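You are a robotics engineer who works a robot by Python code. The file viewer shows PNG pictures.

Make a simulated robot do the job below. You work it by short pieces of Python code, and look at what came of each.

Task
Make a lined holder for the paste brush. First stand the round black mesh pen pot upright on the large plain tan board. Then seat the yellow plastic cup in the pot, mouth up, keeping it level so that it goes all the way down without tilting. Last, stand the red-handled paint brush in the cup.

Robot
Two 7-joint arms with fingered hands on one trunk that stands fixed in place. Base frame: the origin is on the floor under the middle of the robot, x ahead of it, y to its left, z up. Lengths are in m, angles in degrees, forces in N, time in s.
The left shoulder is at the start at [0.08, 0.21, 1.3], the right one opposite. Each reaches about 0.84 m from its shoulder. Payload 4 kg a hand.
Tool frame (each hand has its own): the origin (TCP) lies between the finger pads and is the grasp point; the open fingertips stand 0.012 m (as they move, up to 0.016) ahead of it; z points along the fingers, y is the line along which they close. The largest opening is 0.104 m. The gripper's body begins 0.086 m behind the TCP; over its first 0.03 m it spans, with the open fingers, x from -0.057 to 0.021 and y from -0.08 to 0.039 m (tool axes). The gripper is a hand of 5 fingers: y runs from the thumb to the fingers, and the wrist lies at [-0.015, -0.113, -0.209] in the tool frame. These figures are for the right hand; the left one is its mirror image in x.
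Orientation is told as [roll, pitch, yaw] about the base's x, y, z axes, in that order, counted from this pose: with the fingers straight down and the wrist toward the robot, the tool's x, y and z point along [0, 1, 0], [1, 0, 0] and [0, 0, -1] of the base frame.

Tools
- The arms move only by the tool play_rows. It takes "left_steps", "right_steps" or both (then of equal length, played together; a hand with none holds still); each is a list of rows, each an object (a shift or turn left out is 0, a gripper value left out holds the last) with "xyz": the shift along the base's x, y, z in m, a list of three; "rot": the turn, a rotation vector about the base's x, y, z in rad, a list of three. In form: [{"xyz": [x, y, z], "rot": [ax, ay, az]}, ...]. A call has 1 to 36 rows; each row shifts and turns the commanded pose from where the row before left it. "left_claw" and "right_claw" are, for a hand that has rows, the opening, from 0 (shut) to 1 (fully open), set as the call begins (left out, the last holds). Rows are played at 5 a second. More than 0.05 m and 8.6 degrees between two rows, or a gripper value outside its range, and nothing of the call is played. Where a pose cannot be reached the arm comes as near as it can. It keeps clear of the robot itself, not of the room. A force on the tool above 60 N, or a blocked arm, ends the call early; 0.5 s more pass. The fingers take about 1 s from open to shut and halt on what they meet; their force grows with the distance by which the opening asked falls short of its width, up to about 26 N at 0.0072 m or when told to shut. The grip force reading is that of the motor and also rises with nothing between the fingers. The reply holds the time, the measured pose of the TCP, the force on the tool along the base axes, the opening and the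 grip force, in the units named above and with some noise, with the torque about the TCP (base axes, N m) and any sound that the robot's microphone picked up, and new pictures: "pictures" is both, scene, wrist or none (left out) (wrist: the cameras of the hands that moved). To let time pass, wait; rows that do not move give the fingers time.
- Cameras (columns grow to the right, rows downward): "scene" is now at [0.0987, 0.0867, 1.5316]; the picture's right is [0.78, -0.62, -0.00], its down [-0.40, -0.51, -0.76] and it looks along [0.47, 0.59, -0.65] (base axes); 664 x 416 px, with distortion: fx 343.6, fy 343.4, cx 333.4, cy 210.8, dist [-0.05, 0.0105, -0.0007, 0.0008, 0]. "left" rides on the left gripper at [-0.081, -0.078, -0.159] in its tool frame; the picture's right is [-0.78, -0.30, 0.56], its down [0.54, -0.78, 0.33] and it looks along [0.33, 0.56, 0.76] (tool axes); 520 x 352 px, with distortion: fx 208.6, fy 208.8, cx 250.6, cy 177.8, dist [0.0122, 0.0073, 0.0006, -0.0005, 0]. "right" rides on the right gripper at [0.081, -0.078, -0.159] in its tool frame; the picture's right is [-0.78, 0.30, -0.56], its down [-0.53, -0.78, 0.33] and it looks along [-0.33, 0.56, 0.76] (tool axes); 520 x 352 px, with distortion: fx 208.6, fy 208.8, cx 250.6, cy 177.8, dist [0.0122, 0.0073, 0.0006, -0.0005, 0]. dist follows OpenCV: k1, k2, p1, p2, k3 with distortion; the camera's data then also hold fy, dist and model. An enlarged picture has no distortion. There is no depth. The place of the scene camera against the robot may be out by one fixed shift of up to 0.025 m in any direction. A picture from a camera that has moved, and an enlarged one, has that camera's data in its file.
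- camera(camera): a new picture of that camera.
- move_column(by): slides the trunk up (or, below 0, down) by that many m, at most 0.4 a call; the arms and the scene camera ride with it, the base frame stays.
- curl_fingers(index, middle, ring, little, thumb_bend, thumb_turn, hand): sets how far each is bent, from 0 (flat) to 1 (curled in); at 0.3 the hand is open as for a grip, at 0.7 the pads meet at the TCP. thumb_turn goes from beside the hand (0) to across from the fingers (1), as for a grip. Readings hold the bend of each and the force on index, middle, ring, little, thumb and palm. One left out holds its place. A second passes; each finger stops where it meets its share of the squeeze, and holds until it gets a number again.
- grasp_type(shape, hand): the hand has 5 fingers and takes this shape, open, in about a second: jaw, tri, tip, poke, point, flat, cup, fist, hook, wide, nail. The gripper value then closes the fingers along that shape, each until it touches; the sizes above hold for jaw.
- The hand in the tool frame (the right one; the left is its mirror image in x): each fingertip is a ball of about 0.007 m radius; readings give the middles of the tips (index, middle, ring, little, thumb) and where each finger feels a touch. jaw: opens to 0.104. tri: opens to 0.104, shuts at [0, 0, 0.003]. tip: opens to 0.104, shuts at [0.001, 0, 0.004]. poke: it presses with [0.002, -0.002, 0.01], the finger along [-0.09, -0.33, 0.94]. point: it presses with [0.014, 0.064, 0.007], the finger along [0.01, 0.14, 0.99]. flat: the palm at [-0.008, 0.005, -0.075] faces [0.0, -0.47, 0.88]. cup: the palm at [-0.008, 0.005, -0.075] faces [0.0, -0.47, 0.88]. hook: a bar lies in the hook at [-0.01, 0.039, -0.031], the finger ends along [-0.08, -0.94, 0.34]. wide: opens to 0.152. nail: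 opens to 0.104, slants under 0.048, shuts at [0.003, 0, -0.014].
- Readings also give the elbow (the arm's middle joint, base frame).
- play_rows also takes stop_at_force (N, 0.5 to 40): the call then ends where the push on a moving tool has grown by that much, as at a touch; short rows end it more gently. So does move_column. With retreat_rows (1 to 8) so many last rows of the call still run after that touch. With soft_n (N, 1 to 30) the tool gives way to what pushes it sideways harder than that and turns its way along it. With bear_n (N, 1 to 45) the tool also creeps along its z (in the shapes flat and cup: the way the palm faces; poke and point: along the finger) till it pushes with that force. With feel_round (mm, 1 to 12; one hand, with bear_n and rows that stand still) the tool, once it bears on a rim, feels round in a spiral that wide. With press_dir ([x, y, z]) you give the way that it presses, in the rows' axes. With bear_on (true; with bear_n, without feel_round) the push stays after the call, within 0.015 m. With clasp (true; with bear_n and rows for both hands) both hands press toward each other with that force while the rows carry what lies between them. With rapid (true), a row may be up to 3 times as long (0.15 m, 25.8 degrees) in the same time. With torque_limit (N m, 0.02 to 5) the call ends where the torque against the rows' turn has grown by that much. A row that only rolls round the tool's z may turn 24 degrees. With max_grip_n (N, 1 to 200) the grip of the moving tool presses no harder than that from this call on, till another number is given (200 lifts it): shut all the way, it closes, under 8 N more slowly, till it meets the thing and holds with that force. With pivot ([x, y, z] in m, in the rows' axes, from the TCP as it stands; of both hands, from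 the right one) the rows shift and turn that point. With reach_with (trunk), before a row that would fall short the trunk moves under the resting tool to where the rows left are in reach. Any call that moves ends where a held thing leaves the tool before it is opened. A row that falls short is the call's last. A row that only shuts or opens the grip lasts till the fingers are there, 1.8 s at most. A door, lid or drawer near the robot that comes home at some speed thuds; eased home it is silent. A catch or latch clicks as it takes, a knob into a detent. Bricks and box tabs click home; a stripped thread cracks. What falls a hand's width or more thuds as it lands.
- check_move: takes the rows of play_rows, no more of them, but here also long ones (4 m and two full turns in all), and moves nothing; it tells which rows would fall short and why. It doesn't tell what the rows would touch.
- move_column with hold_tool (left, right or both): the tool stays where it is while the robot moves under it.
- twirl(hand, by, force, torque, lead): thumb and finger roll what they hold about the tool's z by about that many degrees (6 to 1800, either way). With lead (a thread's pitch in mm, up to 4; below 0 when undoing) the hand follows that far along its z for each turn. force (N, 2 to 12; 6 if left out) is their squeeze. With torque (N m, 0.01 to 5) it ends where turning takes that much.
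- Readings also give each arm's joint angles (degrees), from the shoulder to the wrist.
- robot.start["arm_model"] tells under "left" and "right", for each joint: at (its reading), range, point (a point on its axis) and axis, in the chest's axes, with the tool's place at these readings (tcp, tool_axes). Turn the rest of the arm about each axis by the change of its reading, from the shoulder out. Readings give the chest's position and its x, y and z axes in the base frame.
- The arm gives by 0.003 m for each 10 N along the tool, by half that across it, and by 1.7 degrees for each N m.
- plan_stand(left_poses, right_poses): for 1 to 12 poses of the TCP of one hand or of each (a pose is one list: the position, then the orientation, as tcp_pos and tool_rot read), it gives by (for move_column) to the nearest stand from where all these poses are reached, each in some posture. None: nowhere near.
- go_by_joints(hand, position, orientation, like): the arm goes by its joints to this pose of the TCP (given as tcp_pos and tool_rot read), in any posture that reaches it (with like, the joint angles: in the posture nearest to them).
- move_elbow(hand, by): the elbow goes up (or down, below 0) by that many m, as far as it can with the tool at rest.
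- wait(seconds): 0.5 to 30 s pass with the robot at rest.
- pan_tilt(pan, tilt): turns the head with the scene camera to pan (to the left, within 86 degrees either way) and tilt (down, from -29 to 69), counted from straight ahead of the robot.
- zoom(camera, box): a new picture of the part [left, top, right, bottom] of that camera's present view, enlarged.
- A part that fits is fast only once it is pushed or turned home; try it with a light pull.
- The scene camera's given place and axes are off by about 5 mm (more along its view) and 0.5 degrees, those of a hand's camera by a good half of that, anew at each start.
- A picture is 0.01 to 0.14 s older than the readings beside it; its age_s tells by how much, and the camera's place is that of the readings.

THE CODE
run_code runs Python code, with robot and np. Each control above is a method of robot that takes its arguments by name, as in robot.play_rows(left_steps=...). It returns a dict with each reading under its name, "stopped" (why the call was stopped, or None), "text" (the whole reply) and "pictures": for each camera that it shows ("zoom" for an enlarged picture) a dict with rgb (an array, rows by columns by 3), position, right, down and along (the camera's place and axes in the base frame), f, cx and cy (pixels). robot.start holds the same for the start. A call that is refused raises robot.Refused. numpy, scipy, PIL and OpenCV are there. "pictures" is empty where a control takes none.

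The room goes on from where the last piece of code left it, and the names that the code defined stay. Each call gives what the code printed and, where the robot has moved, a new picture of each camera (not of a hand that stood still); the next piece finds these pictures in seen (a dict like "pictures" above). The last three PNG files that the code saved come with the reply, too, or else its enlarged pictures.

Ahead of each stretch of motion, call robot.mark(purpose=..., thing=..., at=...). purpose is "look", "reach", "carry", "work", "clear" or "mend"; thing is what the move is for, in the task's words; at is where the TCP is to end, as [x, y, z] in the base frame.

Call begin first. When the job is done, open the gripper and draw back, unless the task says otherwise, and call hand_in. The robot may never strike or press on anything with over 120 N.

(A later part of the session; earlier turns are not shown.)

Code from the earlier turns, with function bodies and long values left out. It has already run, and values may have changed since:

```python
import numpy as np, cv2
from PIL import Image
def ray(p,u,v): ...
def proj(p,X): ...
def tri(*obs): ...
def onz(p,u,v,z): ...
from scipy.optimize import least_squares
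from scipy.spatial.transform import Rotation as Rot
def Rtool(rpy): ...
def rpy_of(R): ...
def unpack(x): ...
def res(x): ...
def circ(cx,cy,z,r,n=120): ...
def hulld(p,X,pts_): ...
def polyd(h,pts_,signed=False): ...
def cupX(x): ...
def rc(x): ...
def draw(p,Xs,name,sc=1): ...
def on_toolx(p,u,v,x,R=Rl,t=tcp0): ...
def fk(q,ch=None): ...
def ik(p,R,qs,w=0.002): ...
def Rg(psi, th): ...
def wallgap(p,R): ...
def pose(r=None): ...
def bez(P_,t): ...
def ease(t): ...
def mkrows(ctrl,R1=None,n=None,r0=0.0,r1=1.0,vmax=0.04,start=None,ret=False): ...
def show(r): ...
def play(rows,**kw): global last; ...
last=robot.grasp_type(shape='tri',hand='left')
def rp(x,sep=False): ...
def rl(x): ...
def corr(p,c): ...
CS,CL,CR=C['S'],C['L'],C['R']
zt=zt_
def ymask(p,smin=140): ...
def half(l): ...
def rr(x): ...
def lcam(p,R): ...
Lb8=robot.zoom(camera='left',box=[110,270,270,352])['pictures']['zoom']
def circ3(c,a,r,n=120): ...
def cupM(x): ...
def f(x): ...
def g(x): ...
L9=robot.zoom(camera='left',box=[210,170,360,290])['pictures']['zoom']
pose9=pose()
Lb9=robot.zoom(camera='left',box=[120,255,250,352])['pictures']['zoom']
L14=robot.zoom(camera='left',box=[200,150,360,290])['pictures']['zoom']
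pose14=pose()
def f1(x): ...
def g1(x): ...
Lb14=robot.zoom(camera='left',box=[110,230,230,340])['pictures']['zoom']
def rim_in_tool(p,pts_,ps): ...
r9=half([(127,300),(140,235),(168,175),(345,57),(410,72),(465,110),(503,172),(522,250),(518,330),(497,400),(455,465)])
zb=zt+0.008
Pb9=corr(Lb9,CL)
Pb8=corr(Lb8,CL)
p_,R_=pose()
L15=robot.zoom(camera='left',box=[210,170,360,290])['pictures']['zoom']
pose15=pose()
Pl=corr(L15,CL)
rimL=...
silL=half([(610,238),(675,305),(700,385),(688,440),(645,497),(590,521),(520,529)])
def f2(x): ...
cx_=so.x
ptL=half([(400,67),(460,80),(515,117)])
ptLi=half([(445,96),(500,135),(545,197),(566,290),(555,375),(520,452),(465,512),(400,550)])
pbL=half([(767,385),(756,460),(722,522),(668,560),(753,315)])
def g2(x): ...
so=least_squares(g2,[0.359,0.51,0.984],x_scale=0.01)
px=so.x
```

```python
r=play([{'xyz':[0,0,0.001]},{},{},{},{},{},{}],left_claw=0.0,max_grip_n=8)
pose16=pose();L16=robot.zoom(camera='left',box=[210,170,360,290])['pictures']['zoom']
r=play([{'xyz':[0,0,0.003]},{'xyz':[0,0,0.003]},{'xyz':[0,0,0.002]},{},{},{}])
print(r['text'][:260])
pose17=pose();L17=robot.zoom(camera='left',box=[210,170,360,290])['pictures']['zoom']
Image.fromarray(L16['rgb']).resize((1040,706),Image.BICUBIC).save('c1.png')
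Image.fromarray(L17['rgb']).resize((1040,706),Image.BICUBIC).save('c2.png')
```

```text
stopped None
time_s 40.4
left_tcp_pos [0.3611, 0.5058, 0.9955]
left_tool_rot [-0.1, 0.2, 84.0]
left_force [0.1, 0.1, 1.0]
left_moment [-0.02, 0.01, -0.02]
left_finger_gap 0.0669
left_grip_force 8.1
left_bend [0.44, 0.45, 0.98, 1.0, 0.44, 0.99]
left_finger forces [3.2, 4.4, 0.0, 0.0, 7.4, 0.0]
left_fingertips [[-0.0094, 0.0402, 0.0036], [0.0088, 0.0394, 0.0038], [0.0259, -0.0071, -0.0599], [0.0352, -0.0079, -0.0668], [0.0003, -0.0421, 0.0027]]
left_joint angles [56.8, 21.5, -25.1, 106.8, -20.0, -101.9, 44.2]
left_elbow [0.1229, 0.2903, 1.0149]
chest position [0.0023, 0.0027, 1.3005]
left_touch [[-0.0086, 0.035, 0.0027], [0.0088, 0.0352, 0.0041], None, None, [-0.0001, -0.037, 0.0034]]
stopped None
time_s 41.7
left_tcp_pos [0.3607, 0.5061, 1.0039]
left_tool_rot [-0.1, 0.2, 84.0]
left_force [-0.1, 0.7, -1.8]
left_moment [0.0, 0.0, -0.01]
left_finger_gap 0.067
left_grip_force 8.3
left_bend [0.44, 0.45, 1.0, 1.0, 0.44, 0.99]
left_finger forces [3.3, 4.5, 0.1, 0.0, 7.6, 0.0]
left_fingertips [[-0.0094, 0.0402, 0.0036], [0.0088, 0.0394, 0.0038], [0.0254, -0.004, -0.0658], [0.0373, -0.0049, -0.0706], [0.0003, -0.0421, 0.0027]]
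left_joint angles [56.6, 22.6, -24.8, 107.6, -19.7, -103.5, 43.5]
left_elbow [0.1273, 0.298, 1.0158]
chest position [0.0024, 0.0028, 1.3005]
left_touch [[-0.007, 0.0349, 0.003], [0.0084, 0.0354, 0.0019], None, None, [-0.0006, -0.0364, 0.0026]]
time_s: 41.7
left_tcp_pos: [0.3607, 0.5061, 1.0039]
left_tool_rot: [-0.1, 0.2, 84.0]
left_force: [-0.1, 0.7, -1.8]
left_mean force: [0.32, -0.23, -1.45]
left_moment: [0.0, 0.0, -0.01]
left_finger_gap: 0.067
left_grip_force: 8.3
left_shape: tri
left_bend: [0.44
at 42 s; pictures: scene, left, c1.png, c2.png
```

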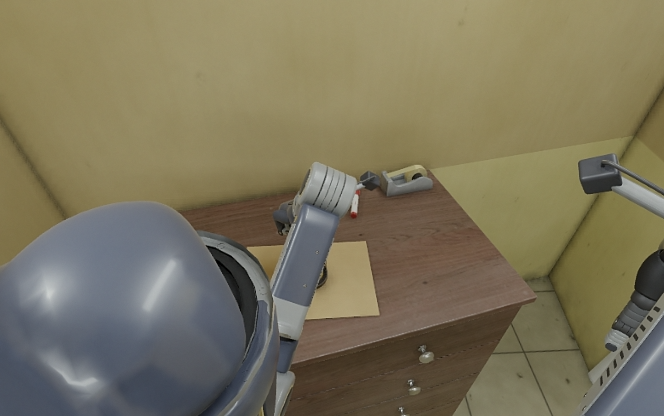

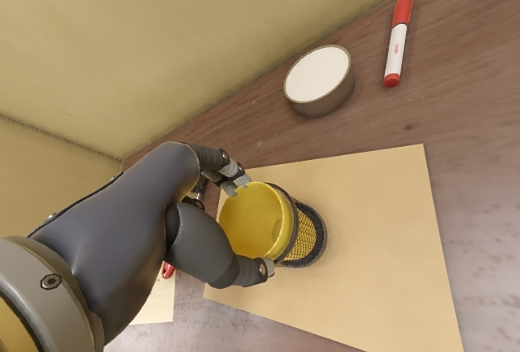

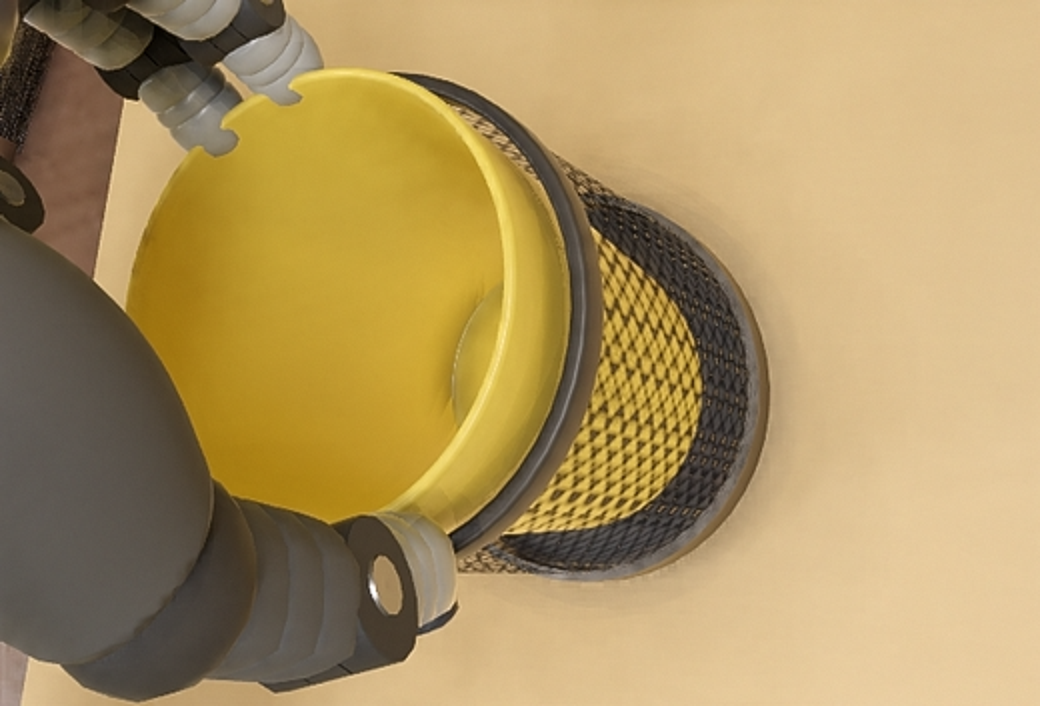

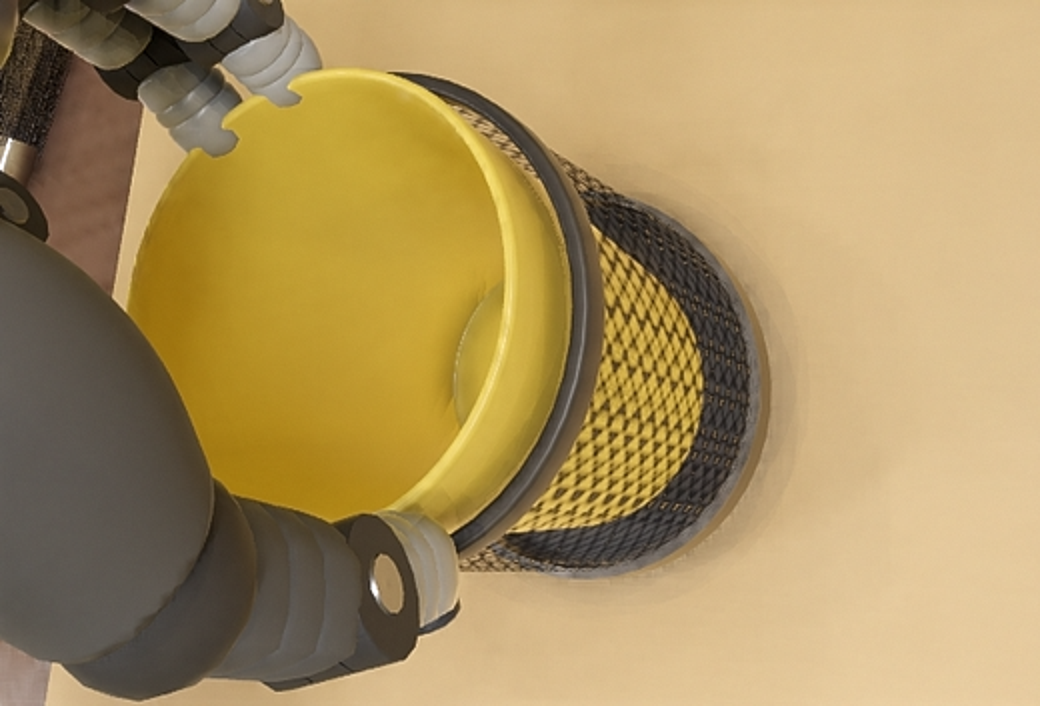

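```python
robot.mark(purpose='work',thing='yellow plastic cup',at=[0.361,0.506,1.002])
r=play([{'xyz':[0,0,-0.004]},{'xyz':[0,0,-0.002]},{'xyz':[0,0,-0.0015]},{'xyz':[0,0,-0.001]},{'xyz':[0,0,-0.001]},{'xyz':[0,0,-0.001]}],stop_at_force=2.5)
p_,R_=pose()
# thumb side down: turn about the tool's x
Rt=R_@Rot.from_euler('x',-2.6,degrees=True).as_matrix()
print((Rt@[0,-0.036,0.003])[2],(Rt@[0,0.036,0.004])[2])
rv=Rot.from_matrix(Rt@R_.T).as_rotvec()
assert (Rt@[0,-0.036,0.003])[2]<(R_@[0,-0.036,0.003])[2]
r=play([{},{'xyz':[0,0,0.008],'rot':(rv/2).tolist()},{'xyz':[0,0,0.009],'rot':(rv/2).tolist()}],left_claw=0.85)
r=play([{}],left_claw=0.575)
pose18=pose();L18=robot.zoom(camera='left',box=[200,150,360,290])['pictures']['zoom']
Image.fromarray(L18['rgb']).resize((1040,706),Image.BICUBIC).save('c1.png')
```

```text
stopped stopped in row 6 (left hand): the force on the tool changed by as much as was asked; the commanded pose now lies on the row's line, as far along as the tool got
time_s 43.5
left_tcp_pos [0.3615, 0.506, 0.9943]
left_tool_rot [-0.1, 0.2, 84.0]
left_force [1.0, 0.0, 0.0]
left_moment [-0.04, -0.03, 0.01]
left_finger_gap 0.0669
left_grip_force 8.2
left_bend [0.44, 0.45, 1.0, 1.0, 0.44, 0.99]
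left_finger forces [3.6, 4.5, 0.1, 0.0, 7.6, 0.0]
left_fingertips [[-0.0094, 0.0402, 0.0036], [0.0088, 0.0394, 0.0038], [0.0254, -0.004, -0.0658], [0.0373, -0.0049, -0.0706], [0.0003, -0.0421, 0.0027]]
left_joint angles [56.6, 21.5, -24.8, 106.8, -20.1, -101.9, 44.1]
left_elbow [0.124, 0.2918, 1.0142]
chest position [0.0023, 0.0027, 1.3005]
left_touch [[-0.0074, 0.0351, 0.0031], [0.008, 0.0352, 0.003], None, None, [-0.0009, -0.0372, 0.0029]]
-0.004504884972730801 -0.0024889641873944886
stopped None
time_s 45.4
left_tcp_pos [0.3625, 0.5051, 1.0122]
left_tool_rot [0.1, -2.3, 84.0]
left_force [0.5, -0.1, -0.6]
left_moment [0.03, -0.01, 0.0]
left_finger_gap 0.0885
left_grip_force 0.0
left_bend [0.36, 0.36, 0.95, 0.96, 0.36, 0.98]
left_finger forces [0.0, 0.0, 0.0, 0.0, 0.0, 0.1]
left_fingertips [[-0.0087, 0.052, 0.0041], [0.0092, 0.0514, 0.0042], [0.0255, -0.0071, -0.0549], [0.0363, -0.0083, -0.0618], [0.0001, -0.0528, 0.0026]]
left_joint angles [55.8, 22.4, -25.4, 108.8, -22.1, -103.3, 43.9]
left_elbow [0.1279, 0.2942, 1.0154]
chest position [0.0023, 0.0025, 1.3005]
stopped None
time_s 46.7
left_tcp_pos [0.3624, 0.5052, 1.0121]
left_tool_rot [0.1, -2.2, 84.1]
left_force [0.1, 0.1, 0.1]
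left_moment [0.02, 0.0, -0.03]
left_finger_gap 0.0605
left_grip_force 0.1
left_bend [0.47, 0.47, 0.95, 0.96, 0.46, 1.0]
left_finger forces [0.0, 0.0, 0.0, 0.1, 0.0, 0.0]
left_fingertips [[-0.009, 0.0374, 0.0044], [0.0095, 0.0371, 0.0032], [0.0255, -0.0071, -0.0549], [0.0363, -0.0083, -0.0618], [-0.0003, -0.0373, 0.0033]]
left_joint angles [55.8, 22.4, -25.4, 108.8, -22.1, -103.3, 43.9]
left_elbow [0.1279, 0.2942, 1.0154]
chest position [0.0022, 0.0025, 1.3005]
at 47 s; pictures: scene, left, c1.png
```

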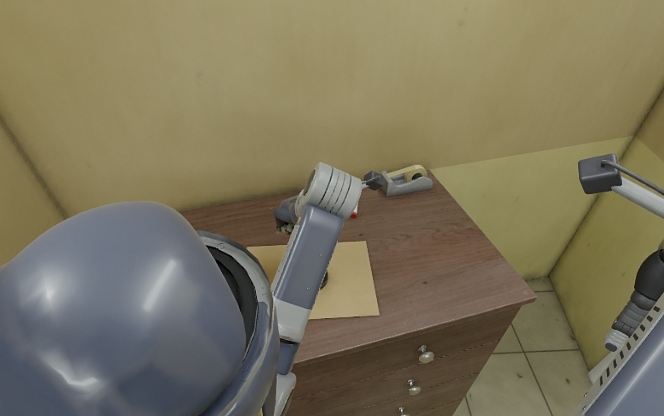

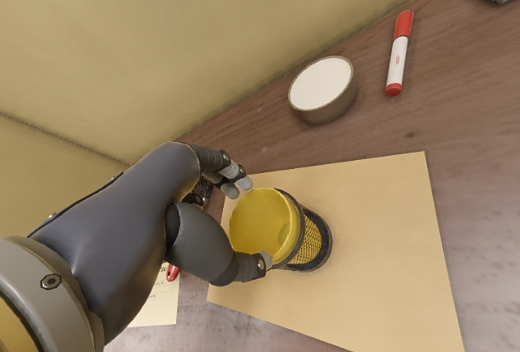

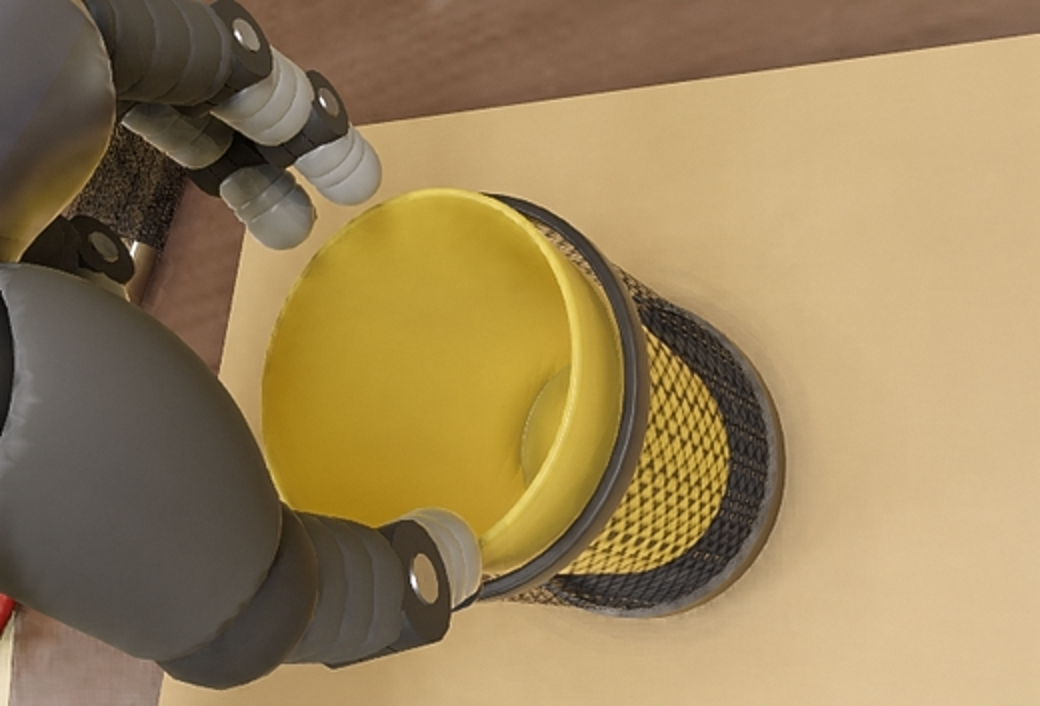

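```python
Pl=corr(L18,CL)
rimL=half([(262,405),(272,340),(297,283),(340,230),(385,200),(440,187),(495,199),(540,232),(570,285),(582,355),(577,420),(555,480),(515,535),(272,465)])
silL=half([(665,351),(705,392),(728,455),(718,505),(686,550),(635,572),(575,575)])
so=least_squares(f2,[0.358,0.509,1.0,0.001,0.001],x_scale=0.01);cx_=so.x;print('cup',cx_,np.degrees(cx_[3:]),np.round(so.fun,1))
ptL=half([(485,193),(535,204),(580,233)])
ptLi=half([(530,218),(578,258),(610,315),(623,385),(613,455),(582,518),(535,563),(490,583)])
pbL=half([(787,452),(778,517),(745,573),(693,606),(773,385)])
so=least_squares(g2,[0.359,0.51,0.984],x_scale=0.01);px=so.x;print('pot',px,np.round(so.fun,1))
print('rim over pot',cx_[2]-px[2],pose18[1].T@(cx_[:3]-pose18[0]))
p_,R_=pose18;tp=p_+np.array(last['left_fingertips'])@R_.T;print(tp[[0,1,4]],np.linalg.norm(tp[[0,1,4],:2]-cx_[:2],axis=1))
```

```text
cup [ 0.3616  0.5033  0.997  -0.0093  0.0215] [-0.5314  1.2298] [-0.4 -0.3 -0.   0.7  1.4  1.7  0.8  0.3 -1.  -1.7 -0.4  0.7  1.9 -1.8
  2.3  1.7 -0.9 -0.5 -0.8  0.3  0.1]
pot [0.3618 0.503  0.9835] [ 0.6  0.1 -0.5  0.2 -1.6 -1.8 -0.7  0.5  1.4  1.2  0.3  0.8 -0.1 -0.7
 -2.8  3.2]
rim over pot 0.013581648517848266 [ 0.0005 -0.0026  0.015 ]
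[[0.3752 0.5416 1.0091]
 [0.3568 0.5432 1.0103]
 [0.3589 0.4682 1.0074]] [0.0407 0.0402 0.0351]
at 47 s; pictures: none, as the robot has not moved
```

```python
d=-0.0024*R_[:,1];d[2]=-0.002
r=play([{'xyz':d.tolist()},{},{}],left_claw=0.555)
p_,R_=pose();tp=p_+np.array(last['left_fingertips'])@R_.T;rad=np.linalg.norm(tp[[0,1,4],:2]-cx_[:2],axis=1);print(rad)
if np.all(np.abs(rad-0.036)<0.003):
    r=play([{}]*12,bear_n=20)
    print(r['text'][:260])
pose19=pose();L19=robot.zoom(camera='left',box=[200,150,360,290])['pictures']['zoom']
Image.fromarray(L19['rgb']).resize((1040,706),Image.BICUBIC).save('c1.png')
```

```text
stopped None
time_s 47.5
left_tcp_pos [0.361, 0.5022, 1.0099]
left_tool_rot [0.1, -2.3, 84.0]
left_force [0.3, 0.1, -0.8]
left_moment [0.02, -0.04, -0.01]
left_finger_gap 0.0576
left_grip_force 0.1
left_bend [0.48, 0.48, 0.95, 0.96, 0.48, 1.0]
left_finger forces [0.0, 0.0, 0.1, 0.0, 0.0, 0.0]
left_fingertips [[-0.0092, 0.0347, 0.0045], [0.0086, 0.0361, 0.0042], [0.0255, -0.0071, -0.0549], [0.0363, -0.0083, -0.0618], [0.0001, -0.0361, 0.0029]]
left_joint angles [55.6, 21.9, -25.5, 109.0, -22.4, -103.1, 44.2]
left_elbow [0.1277, 0.2926, 1.014]
chest position [0.0022, 0.0025, 1.3005]
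[0.0348 0.0363 0.0371]
stopped None
time_s 50.3
left_tcp_pos [0.3617, 0.5041, 0.9994]
left_tool_rot [-0.2, -3.9, 84.1]
left_force [-0.3, -0.7, 19.7]
left_moment [0.47, 0.01, -0.01]
left_finger_gap 0.0595
left_grip_force 6.8
left_bend [0.48, 0.49, 1.0, 1.0, 0.47, 1.0]
left_finger forces [6.0, 13.2, 0.0, 0.1, 7.0, 0.0]
left_fingertips [[-0.0086, 0.0365, 0.0039], [0.009, 0.0364, 0.0018], [0.0252, -0.0052, -0.0654], [0.0369, -0.0066, -0.0698], [0.0, -0.0389, 0.0032]]
left_joint angles [55.7, 19.4, -25.8, 108.1, -24.2, -99.0, 45.3]
left_elbow [0.119, 0.2814, 1.0117]
chest position [0.0015, -0.0008, 1.2996]
left_touch [[-0.0075, 0.0356, 0.0096], [0.0089, 0.0331, 0.0102], None, None, [-0.0007, -0.0336, 0.0035]]
time_s: 50.3
left_tcp_pos: [0.3617, 0.5041, 0.9994]
left_tool_rot: [-0.2, -3.9, 84.1]
left_force: [-0.3, -0.7, 19.7]
left_mean force: [-0.51, -0.89, 14.48]
left_moment: [0.47, 0.01, -0.01]
left_finger_gap: 0.0595
left_grip_force: 6.8
left_shape: tri
left_bend:
at 50 s; pictures: scene, left, c1.png
```

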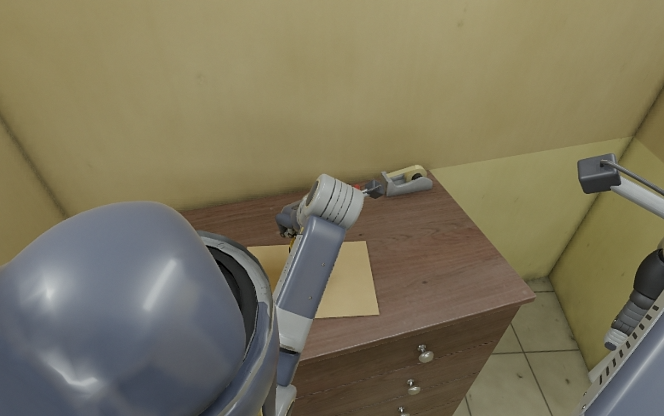

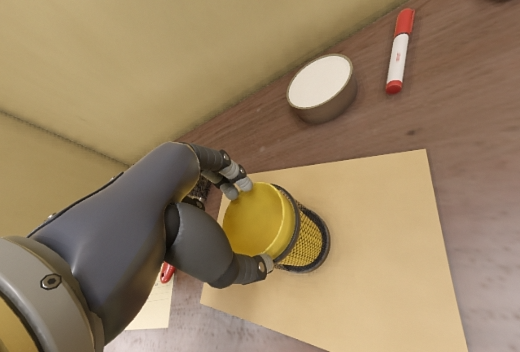

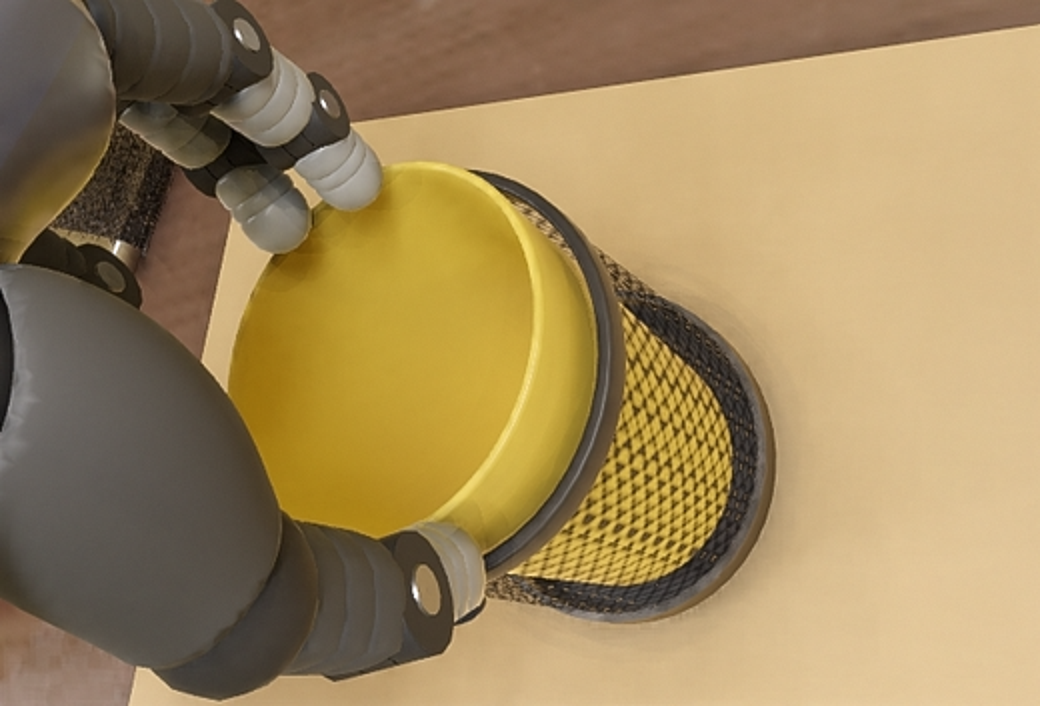

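```python
Pl=corr(L19,CL)
rimL=half([(229,380),(240,320),(268,262),(385,167),(425,161),(470,173),(508,203),(535,255),(545,320),(536,385),(512,445),(475,497)])
silL=half([(645,324),(690,365),(722,415),(734,470),(722,520),(690,562),(635,585),(560,582)])
so=least_squares(f2,[0.358,0.509,1.0,0.001,0.001],x_scale=0.01);cx_=so.x;print('cup',cx_,np.degrees(cx_[3:]),np.round(so.fun,1))
ptL=half([(475,169),(520,181),(562,210)])
ptLi=half([(510,192),(555,230),(586,285),(598,355),(589,430),(560,495),(520,537),(490,556)])
pbL=half([(776,460),(766,525),(735,577),(683,612),(762,395)])
so=least_squares(g2,[0.359,0.51,0.984],x_scale=0.01);px=so.x;print('pot',px,np.round(so.fun,1))
print('rim over pot',cx_[2]-px[2],pose19[1].T@(cx_[:3]-pose19[0]))
draw(Pl,[cupM(cx_)[1][::2],circ(px[0],px[1],px[2],0.0409,60),circ(px[0],px[1],px[2]-0.0942,0.0409,60)],'c1.png',2)
```

```text
cup [ 0.3619  0.5067  0.9959 -0.0668  0.1188] [-3.8279  6.8056] [ 3.2  4.4  3.9  1.   0.4 -0.7 -0.   1.3  3.7  5.3  6.2  6.4  1.7  2.3
  5.1  4.8  4.8  4.1  3.6  0.8]
pot [0.3632 0.5038 0.9837] [ 1.1  0.8  0.1  1.4 -0.7 -1.2 -1.   0.7  2.2  1.5  0.6 -0.8 -0.3 -0.3
 -1.8 -0.9]
rim over pot 0.012240312547403986 [0.0001 0.0023 0.0036]
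at 50 s; pictures: c1.png
```

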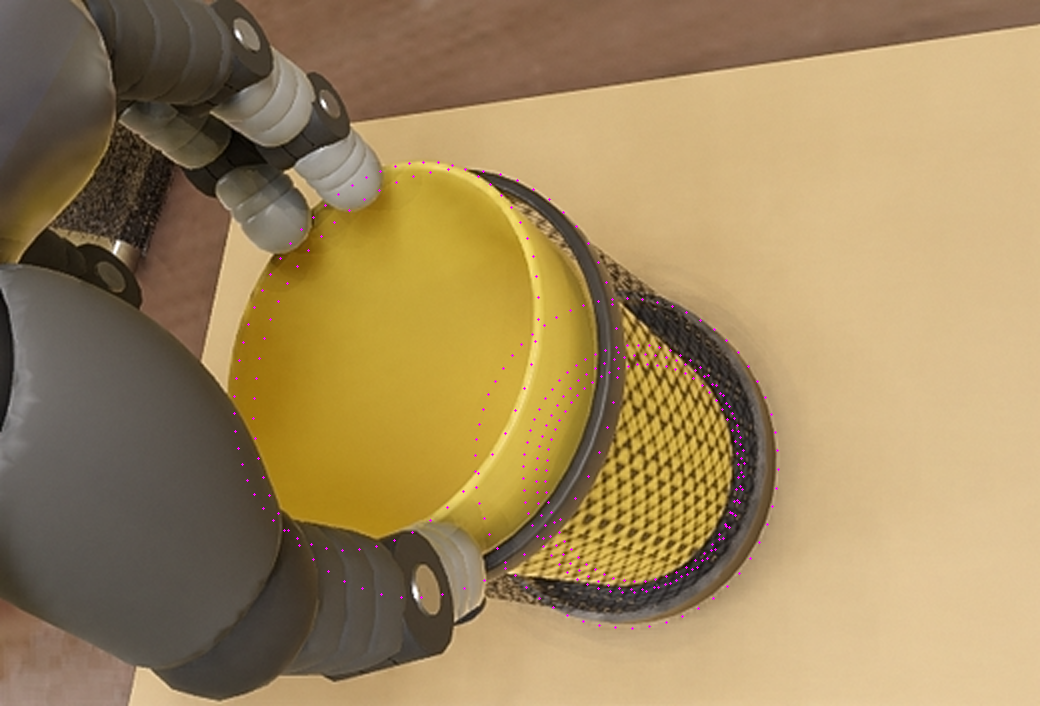

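```python
Rt=Rg(120,0)@Rot.from_euler('x',-1.6,degrees=True).as_matrix()
tgt=np.array([0.3625,0.5055,1.019])
rows=[{'xyz':[0,0,0.008]},{'xyz':[0,0,0.008]}]
p_,R_=pose()
rows+=mkrows([tgt],Rt,start=(p_+[0,0,0.016],R_))
# the arm is sprung about 6 mm by the push
rows[1]['xyz'][2]+=0.004
ck=robot.check_move(left_steps=rows);print(ck['text'],len(rows))
if 'every row is in reach' in ck['text']:
    robot.mark(purpose='mend',thing='yellow plastic cup',at=[0.362,0.505,1.005])
    r=play(rows,left_claw=0.65)
    pose20=pose();L20=robot.zoom(camera='left',box=[200,150,360,290])['pictures']['zoom']
    S20=robot.zoom(camera='scene',box=[262,210,352,297])['pictures']['zoom']
    Image.fromarray(L20['rgb']).resize((1040,706),Image.BICUBIC).save('c1.png')
    Image.fromarray(S20['rgb']).resize((1328,830),Image.BICUBIC).save('c2.png')
```

```text
every row is in reach
left fingertips at the last pose, as now bent (base frame): [[0.352, 0.541, 1.008], [0.336, 0.532, 1.01], [0.343, 0.489, 1.077], [0.333, 0.482, 1.082], [0.381, 0.472, 1.009]] 8
stopped None
time_s 52.3
left_tcp_pos [0.3629, 0.5045, 1.0132]
left_tool_rot [0.3, -0.1, 119.9]
left_force [0.1, -0.5, -0.1]
left_moment [-0.02, -0.02, 0.01]
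left_finger_gap 0.068
left_grip_force 0.1
left_bend [0.44, 0.44, 0.95, 0.96, 0.44, 0.99]
left_finger forces [0.0, 0.0, 0.0, 0.1, 0.0, 0.0]
left_fingertips [[-0.0085, 0.0411, 0.004], [0.0087, 0.041, 0.0036], [0.0246, -0.007, -0.0541], [0.0357, -0.008, -0.0619], [0.0003, -0.042, 0.0026]]
left_joint angles [24.7, 32.1, 7.2, 93.3, -46.5, -115.5, 64.5]
left_elbow [0.212, 0.2651, 1.0336]
chest position [0.0034, 0.002, 1.2988]
at 52 s; pictures: scene, left, c1.png, c2.png
```

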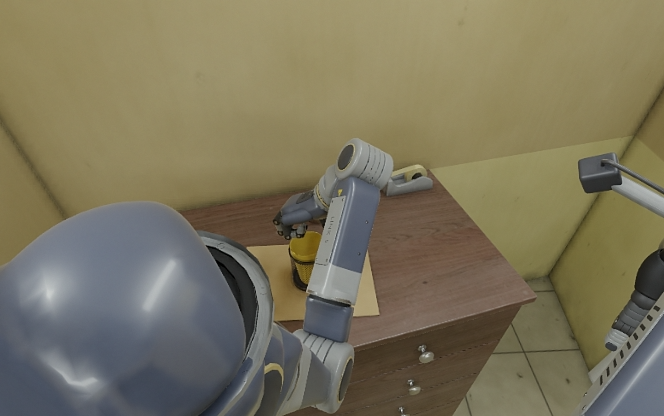

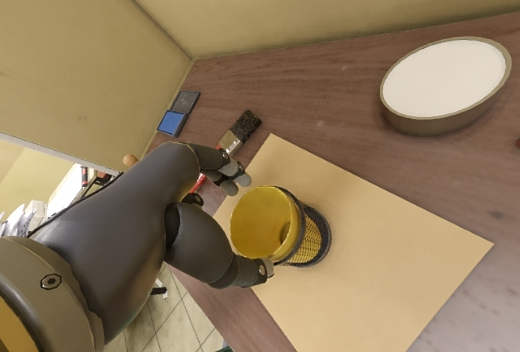

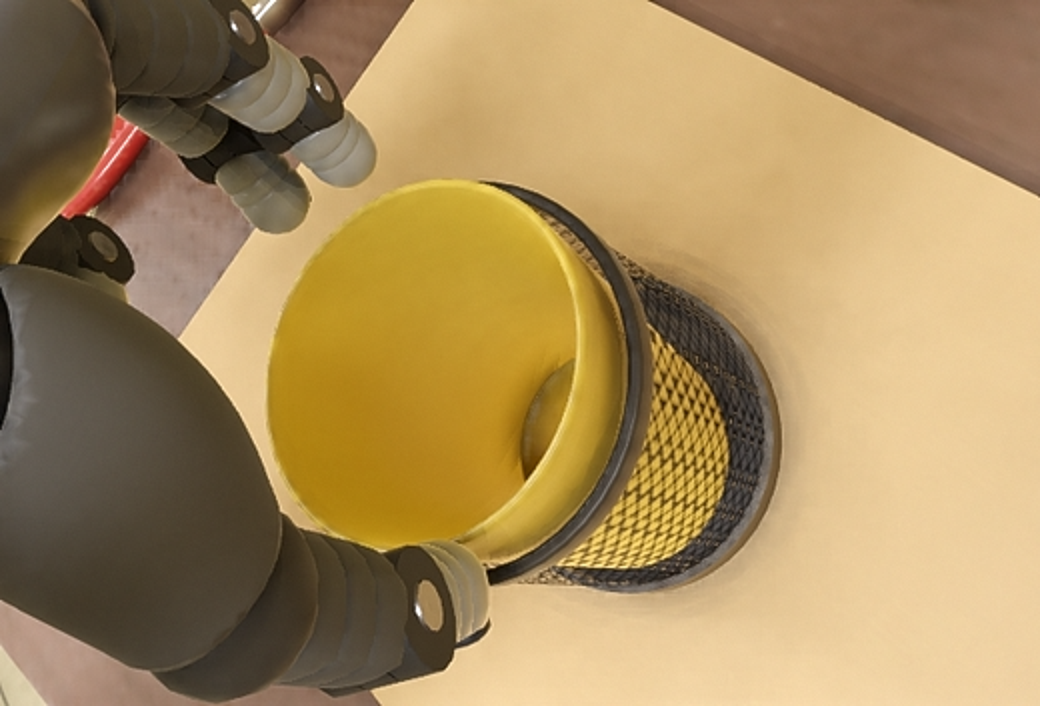

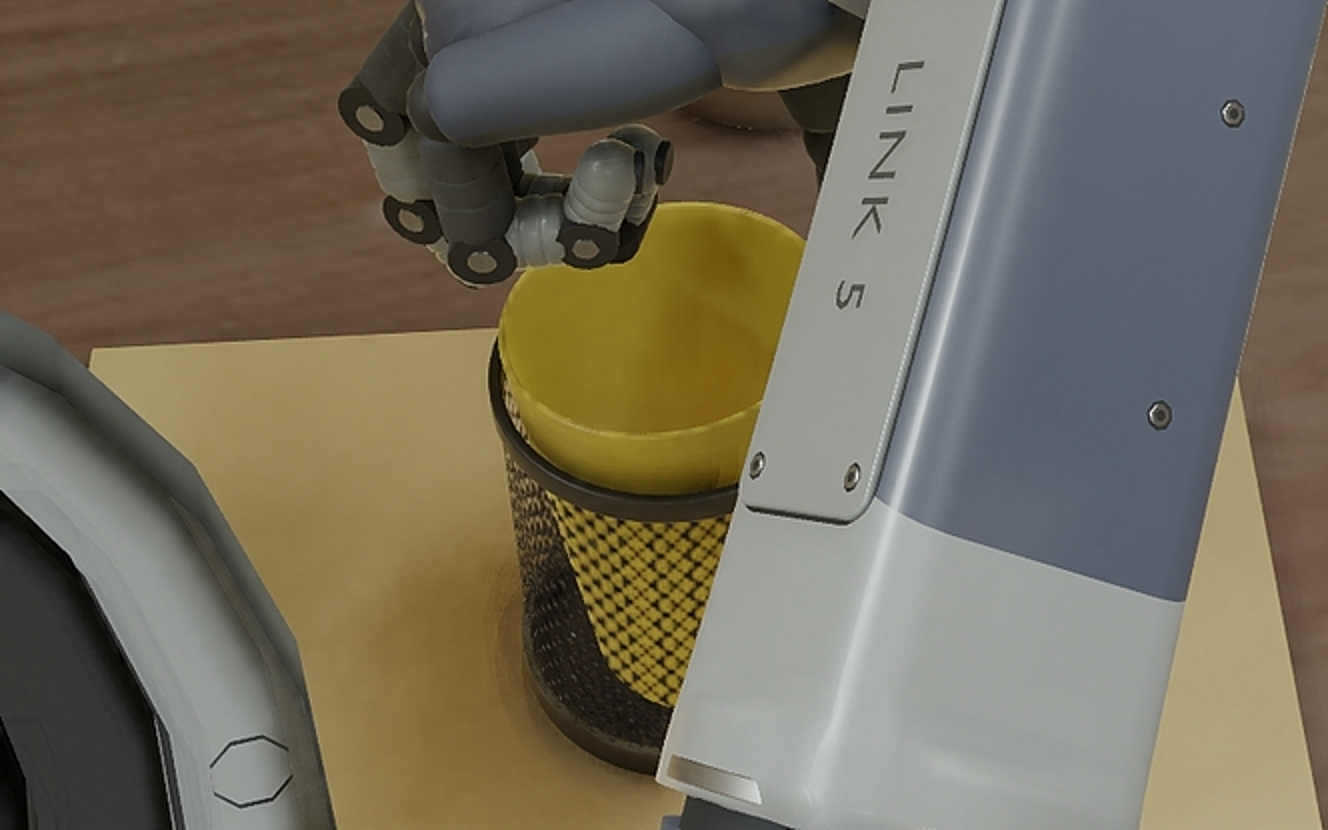

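```python
V20=dict(seen)
Ps=corr(S20,CS);Pl=corr(L20,CL)
rimL=half([(266,395),(275,330),(300,272),(340,223),(390,190),(445,179),(500,190),(545,223),(577,277),(590,345),(584,410),(560,470),(520,520),(480,548),(280,470),(310,520)])
silL=half([(665,341),(705,385),(728,450),(718,500),(686,545),(635,567),(575,568)])
rimS=half([(498,335),(508,297),(525,273),(670,201),(720,203),(770,217),(800,238),(525,400),(580,428),(640,437),(700,428),(750,410)])
silS=half([(555,510),(580,585),(608,665),(635,693),(668,708)])
def fitcup(fn,x0s):
    best=None
    for x0 in x0s:
        o=least_squares(fn,x0,x_scale=0.01,diff_step=None,max_nfev=200)
        if best is None or o.cost<best.cost: best=o
    return best
def fq(x): return f(np.r_[x[:3],x[3:]-1])
so=fitcup(fq,[[0.362,0.505,0.997,1+a,1+b] for a,b in((0,0),(-.04,.08),(-.03,.05))]);cx_=np.r_[so.x[:3],so.x[3:]-1];print('cup',cx_,np.degrees(cx_[3:]),np.round(so.fun,1))
ptL=half([(485,181),(535,193),(580,222)])
ptLi=half([(535,210),(582,250),(614,305),(627,370),(617,440),(586,503),(540,548),(495,568)])
pbL=half([(781,435),(772,497),(740,550),(688,583),(767,370)])
ptS=half([(497,338),(489,380)]);ptSi=half([(503,400),(530,447),(580,478),(660,495),(730,486)]);pbS=half([(523,650),(545,712),(595,753),(655,772)])
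so=least_squares(g,[0.362,0.504,0.984,0.041,0.038,0.889],x_scale=0.01);px=so.x;print('pot',px,np.round(so.fun,1))
print('rim over pot',cx_[2]-px[2],pose20[1].T@(cx_[:3]-pose20[0]))
XX=[cupM(cx_)[1][::2],circ(px[0],px[1],px[2],px[3],60),circ(px[0],px[1],px[5],px[3],60)]
draw(Ps,XX,'c1.png',2);draw(Pl,XX,'c2.png',2)
Lb20=robot.zoom(camera='left',box=[150,80,290,200])['pictures']['zoom']
Image.fromarray(Lb20['rgb']).resize((1040,706),Image.BICUBIC).save('c3.png')
```

```text
cup [ 0.3644  0.5069  0.9965 -0.009   0.0753] [-0.5128  4.3165] [ 6.3  5.5  4.3  3.2  1.8  0.1 -2.8  5.6  1.8 -0.6 -3.7 -5.3 -1.2 -0.9
 -0.4  0.   0.4 -0.6 -1.5 -2.2 -2.3 -1.1  1.2  3.1  4.2  4.4 -0.8  0.6
 -2.2 -1.1 -1.4 -0.9 -0.2 -1.4 -2.3 -4.7 -4.2 -3.7 -0.9 -0.6]
pot [0.3633 0.5054 0.9843 0.042  0.039  0.8904] [ 1.   0.8  2.   1.5 -0.5 -1.6 -2.4  1.7  1.2 -0.4 -1.6 -2.3 -1.9 -1.2
 -2.2 -1.7 -0.   1.6  1.9  1.7  0.5 -1.7  1.4  1.4  0.6 -2.   1.9]
rim over pot 0.012177617931931506 [-0.0026  0.0013  0.0167]
at 52 s; pictures: c1.png, c2.png, c3.png
```

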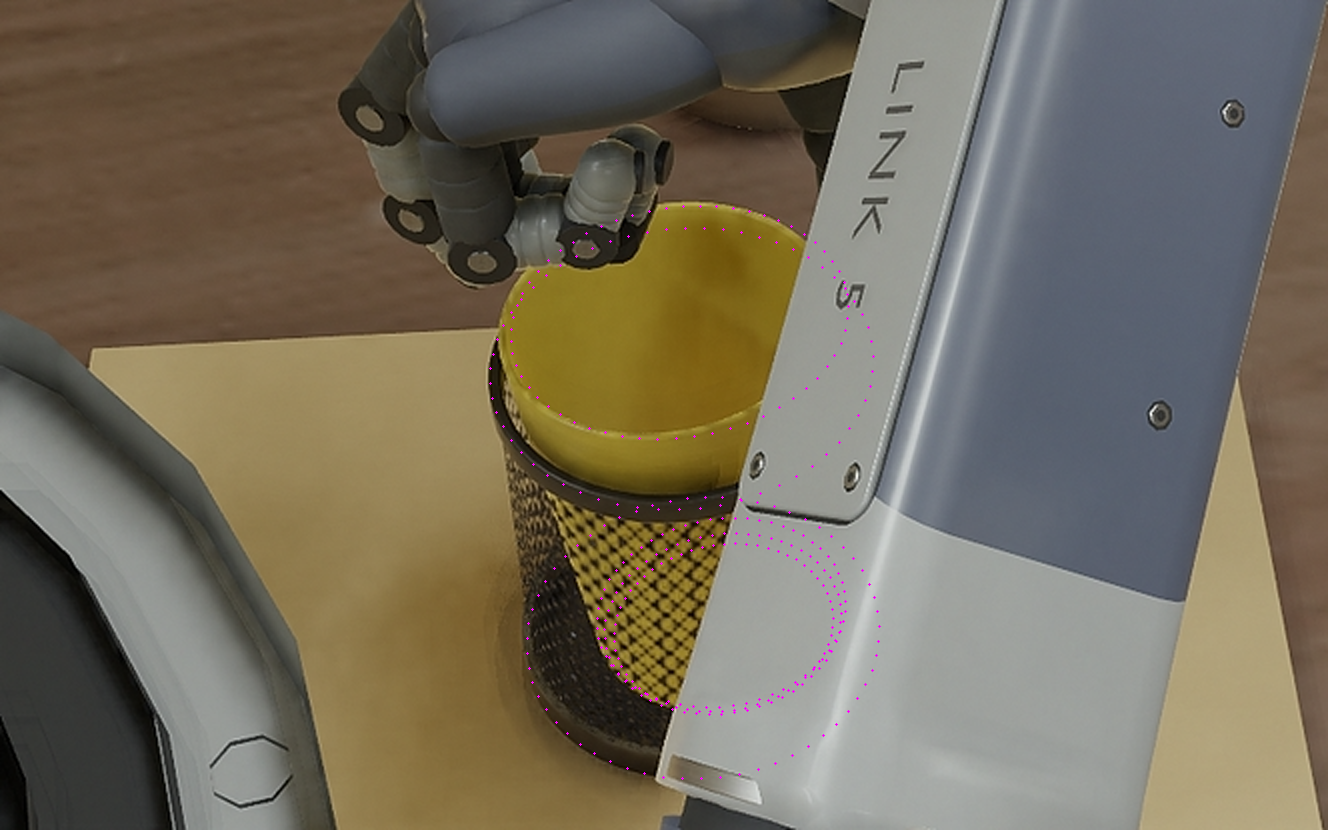

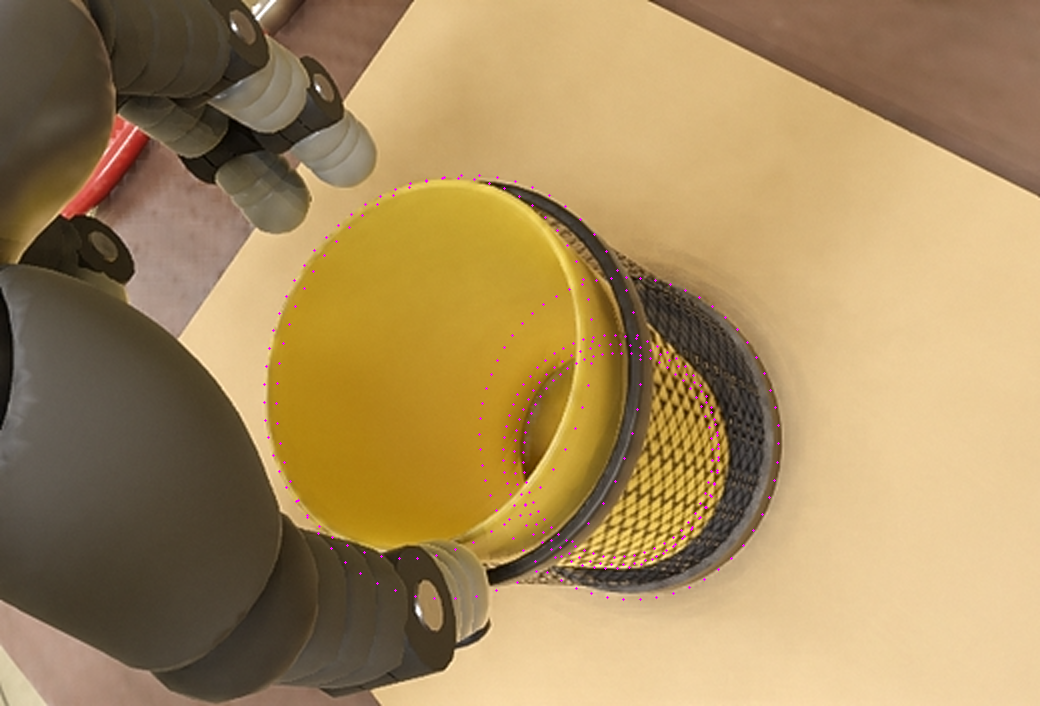

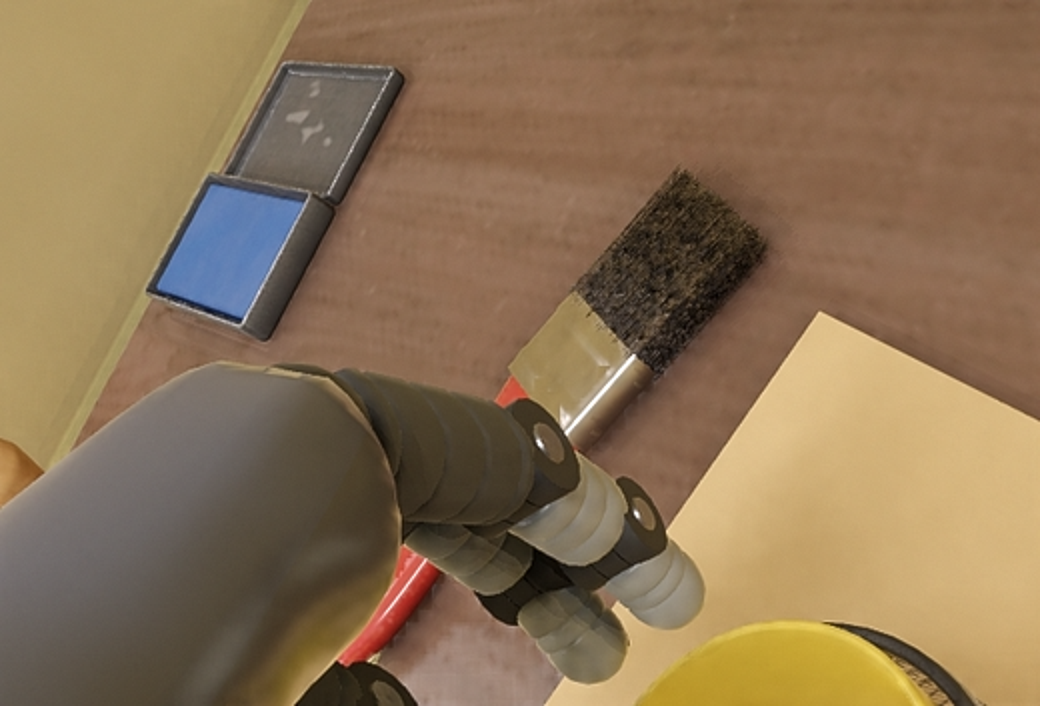

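```python
p_,R_=pose()
rv=np.radians(-1.5)*R_[:,0]
d=-0.0012*R_[:,0]+0.0005*R_[:,1]
rows=[{'xyz':d.tolist(),'rot':rv.tolist()},{},{}]
ck=robot.check_move(left_steps=rows+[{'xyz':[0,0,-0.008]}]);print(ck['text'])
robot.mark(purpose='mend',thing='yellow plastic cup',at=[0.363,0.505,1.006])
r=play(rows,left_claw=0.54)
r=play([{}]*9,bear_n=6)
print(r['text'][:260])
pose21=pose();L21=robot.zoom(camera='left',box=[200,150,360,290])['pictures']['zoom']
S21=robot.zoom(camera='scene',box=[262,210,352,297])['pictures']['zoom']
Image.fromarray(L21['rgb']).resize((1040,706),Image.BICUBIC).save('c1.png')
Image.fromarray(S21['rgb']).resize((1328,830),Image.BICUBIC).save('c2.png')
```

```text
every row is in reach
left fingertips at the last pose, as now bent (base frame): [[0.35, 0.547, 1.001], [0.334, 0.538, 1.001], [0.346, 0.487, 1.059], [0.337, 0.48, 1.066], [0.384, 0.47, 1.0]]
stopped None
time_s 53.3
left_tcp_pos [0.3646, 0.5057, 1.0126]
left_tool_rot [0.2, -1.9, 120.0]
left_force [-0.1, -0.4, -0.1]
left_moment [-0.02, 0.0, -0.01]
left_finger_gap 0.0539
left_grip_force 0.1
left_bend [0.49, 0.49, 0.95, 0.96, 0.49, 1.0]
left_finger forces [0.0, 0.1, 0.0, 0.1, 0.0, 0.1]
left_fingertips [[-0.0084, 0.0342, 0.0042], [0.0089, 0.0347, 0.0039], [0.0253, -0.0078, -0.0562], [0.0357, -0.008, -0.0619], [0.0001, -0.0334, 0.0031]]
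left_joint angles [22.9, 31.9, 8.3, 92.8, -48.8, -114.3, 64.8]
left_elbow [0.2125, 0.2623, 1.0331]
chest position [0.0041, 0.0014, 1.2999]
stopped None
time_s 55.4
left_tcp_pos [0.3644, 0.5066, 1.0052]
left_tool_rot [0.2, -2.0, 120.1]
left_force [-0.5, -0.6, 7.3]
left_moment [0.04, 0.06, 0.04]
left_finger_gap 0.0559
left_grip_force 0.1
left_bend [0.48, 0.48, 0.95, 0.96, 0.48, 1.0]
left_finger forces [0.0, 3.6, 0.0, 0.0, 2.8, 0.0]
left_fingertips [[-0.0096, 0.0347, 0.0043], [0.008, 0.035, 0.0036], [0.025, -0.0065, -0.0549], [0.0357, -0.008, -0.0619], [0.0006, -0.0359, 0.0029]]
left_joint angles [22.8, 31.0, 8.6, 92.2, -48.4, -113.3, 65.9]
left_elbow [0.2057, 0.2598, 1.0303]
chest position [0.0026, 0.001, 1.3005]
left_touch [None, [0.0103, 0.034, 0.0116], None, None, [0.0, -0.0347, 0.0087]]
time_s: 55.4
left_tcp_pos: [0.3644, 0.5066, 1.0052]
left_tool_rot: [0.2, -2.0, 120.1]
left_force: [-0.5, -0.6, 7.3]
left_mean force: [-0.35, -0.32, 3.34]
left_moment: [0.04, 0.06, 0.04]
left_finger_gap: 0.0559
left_grip_force: 0.1
left_shape: tri
left_bend: [0
at 55 s; pictures: scene, left, c1.png, c2.png
```

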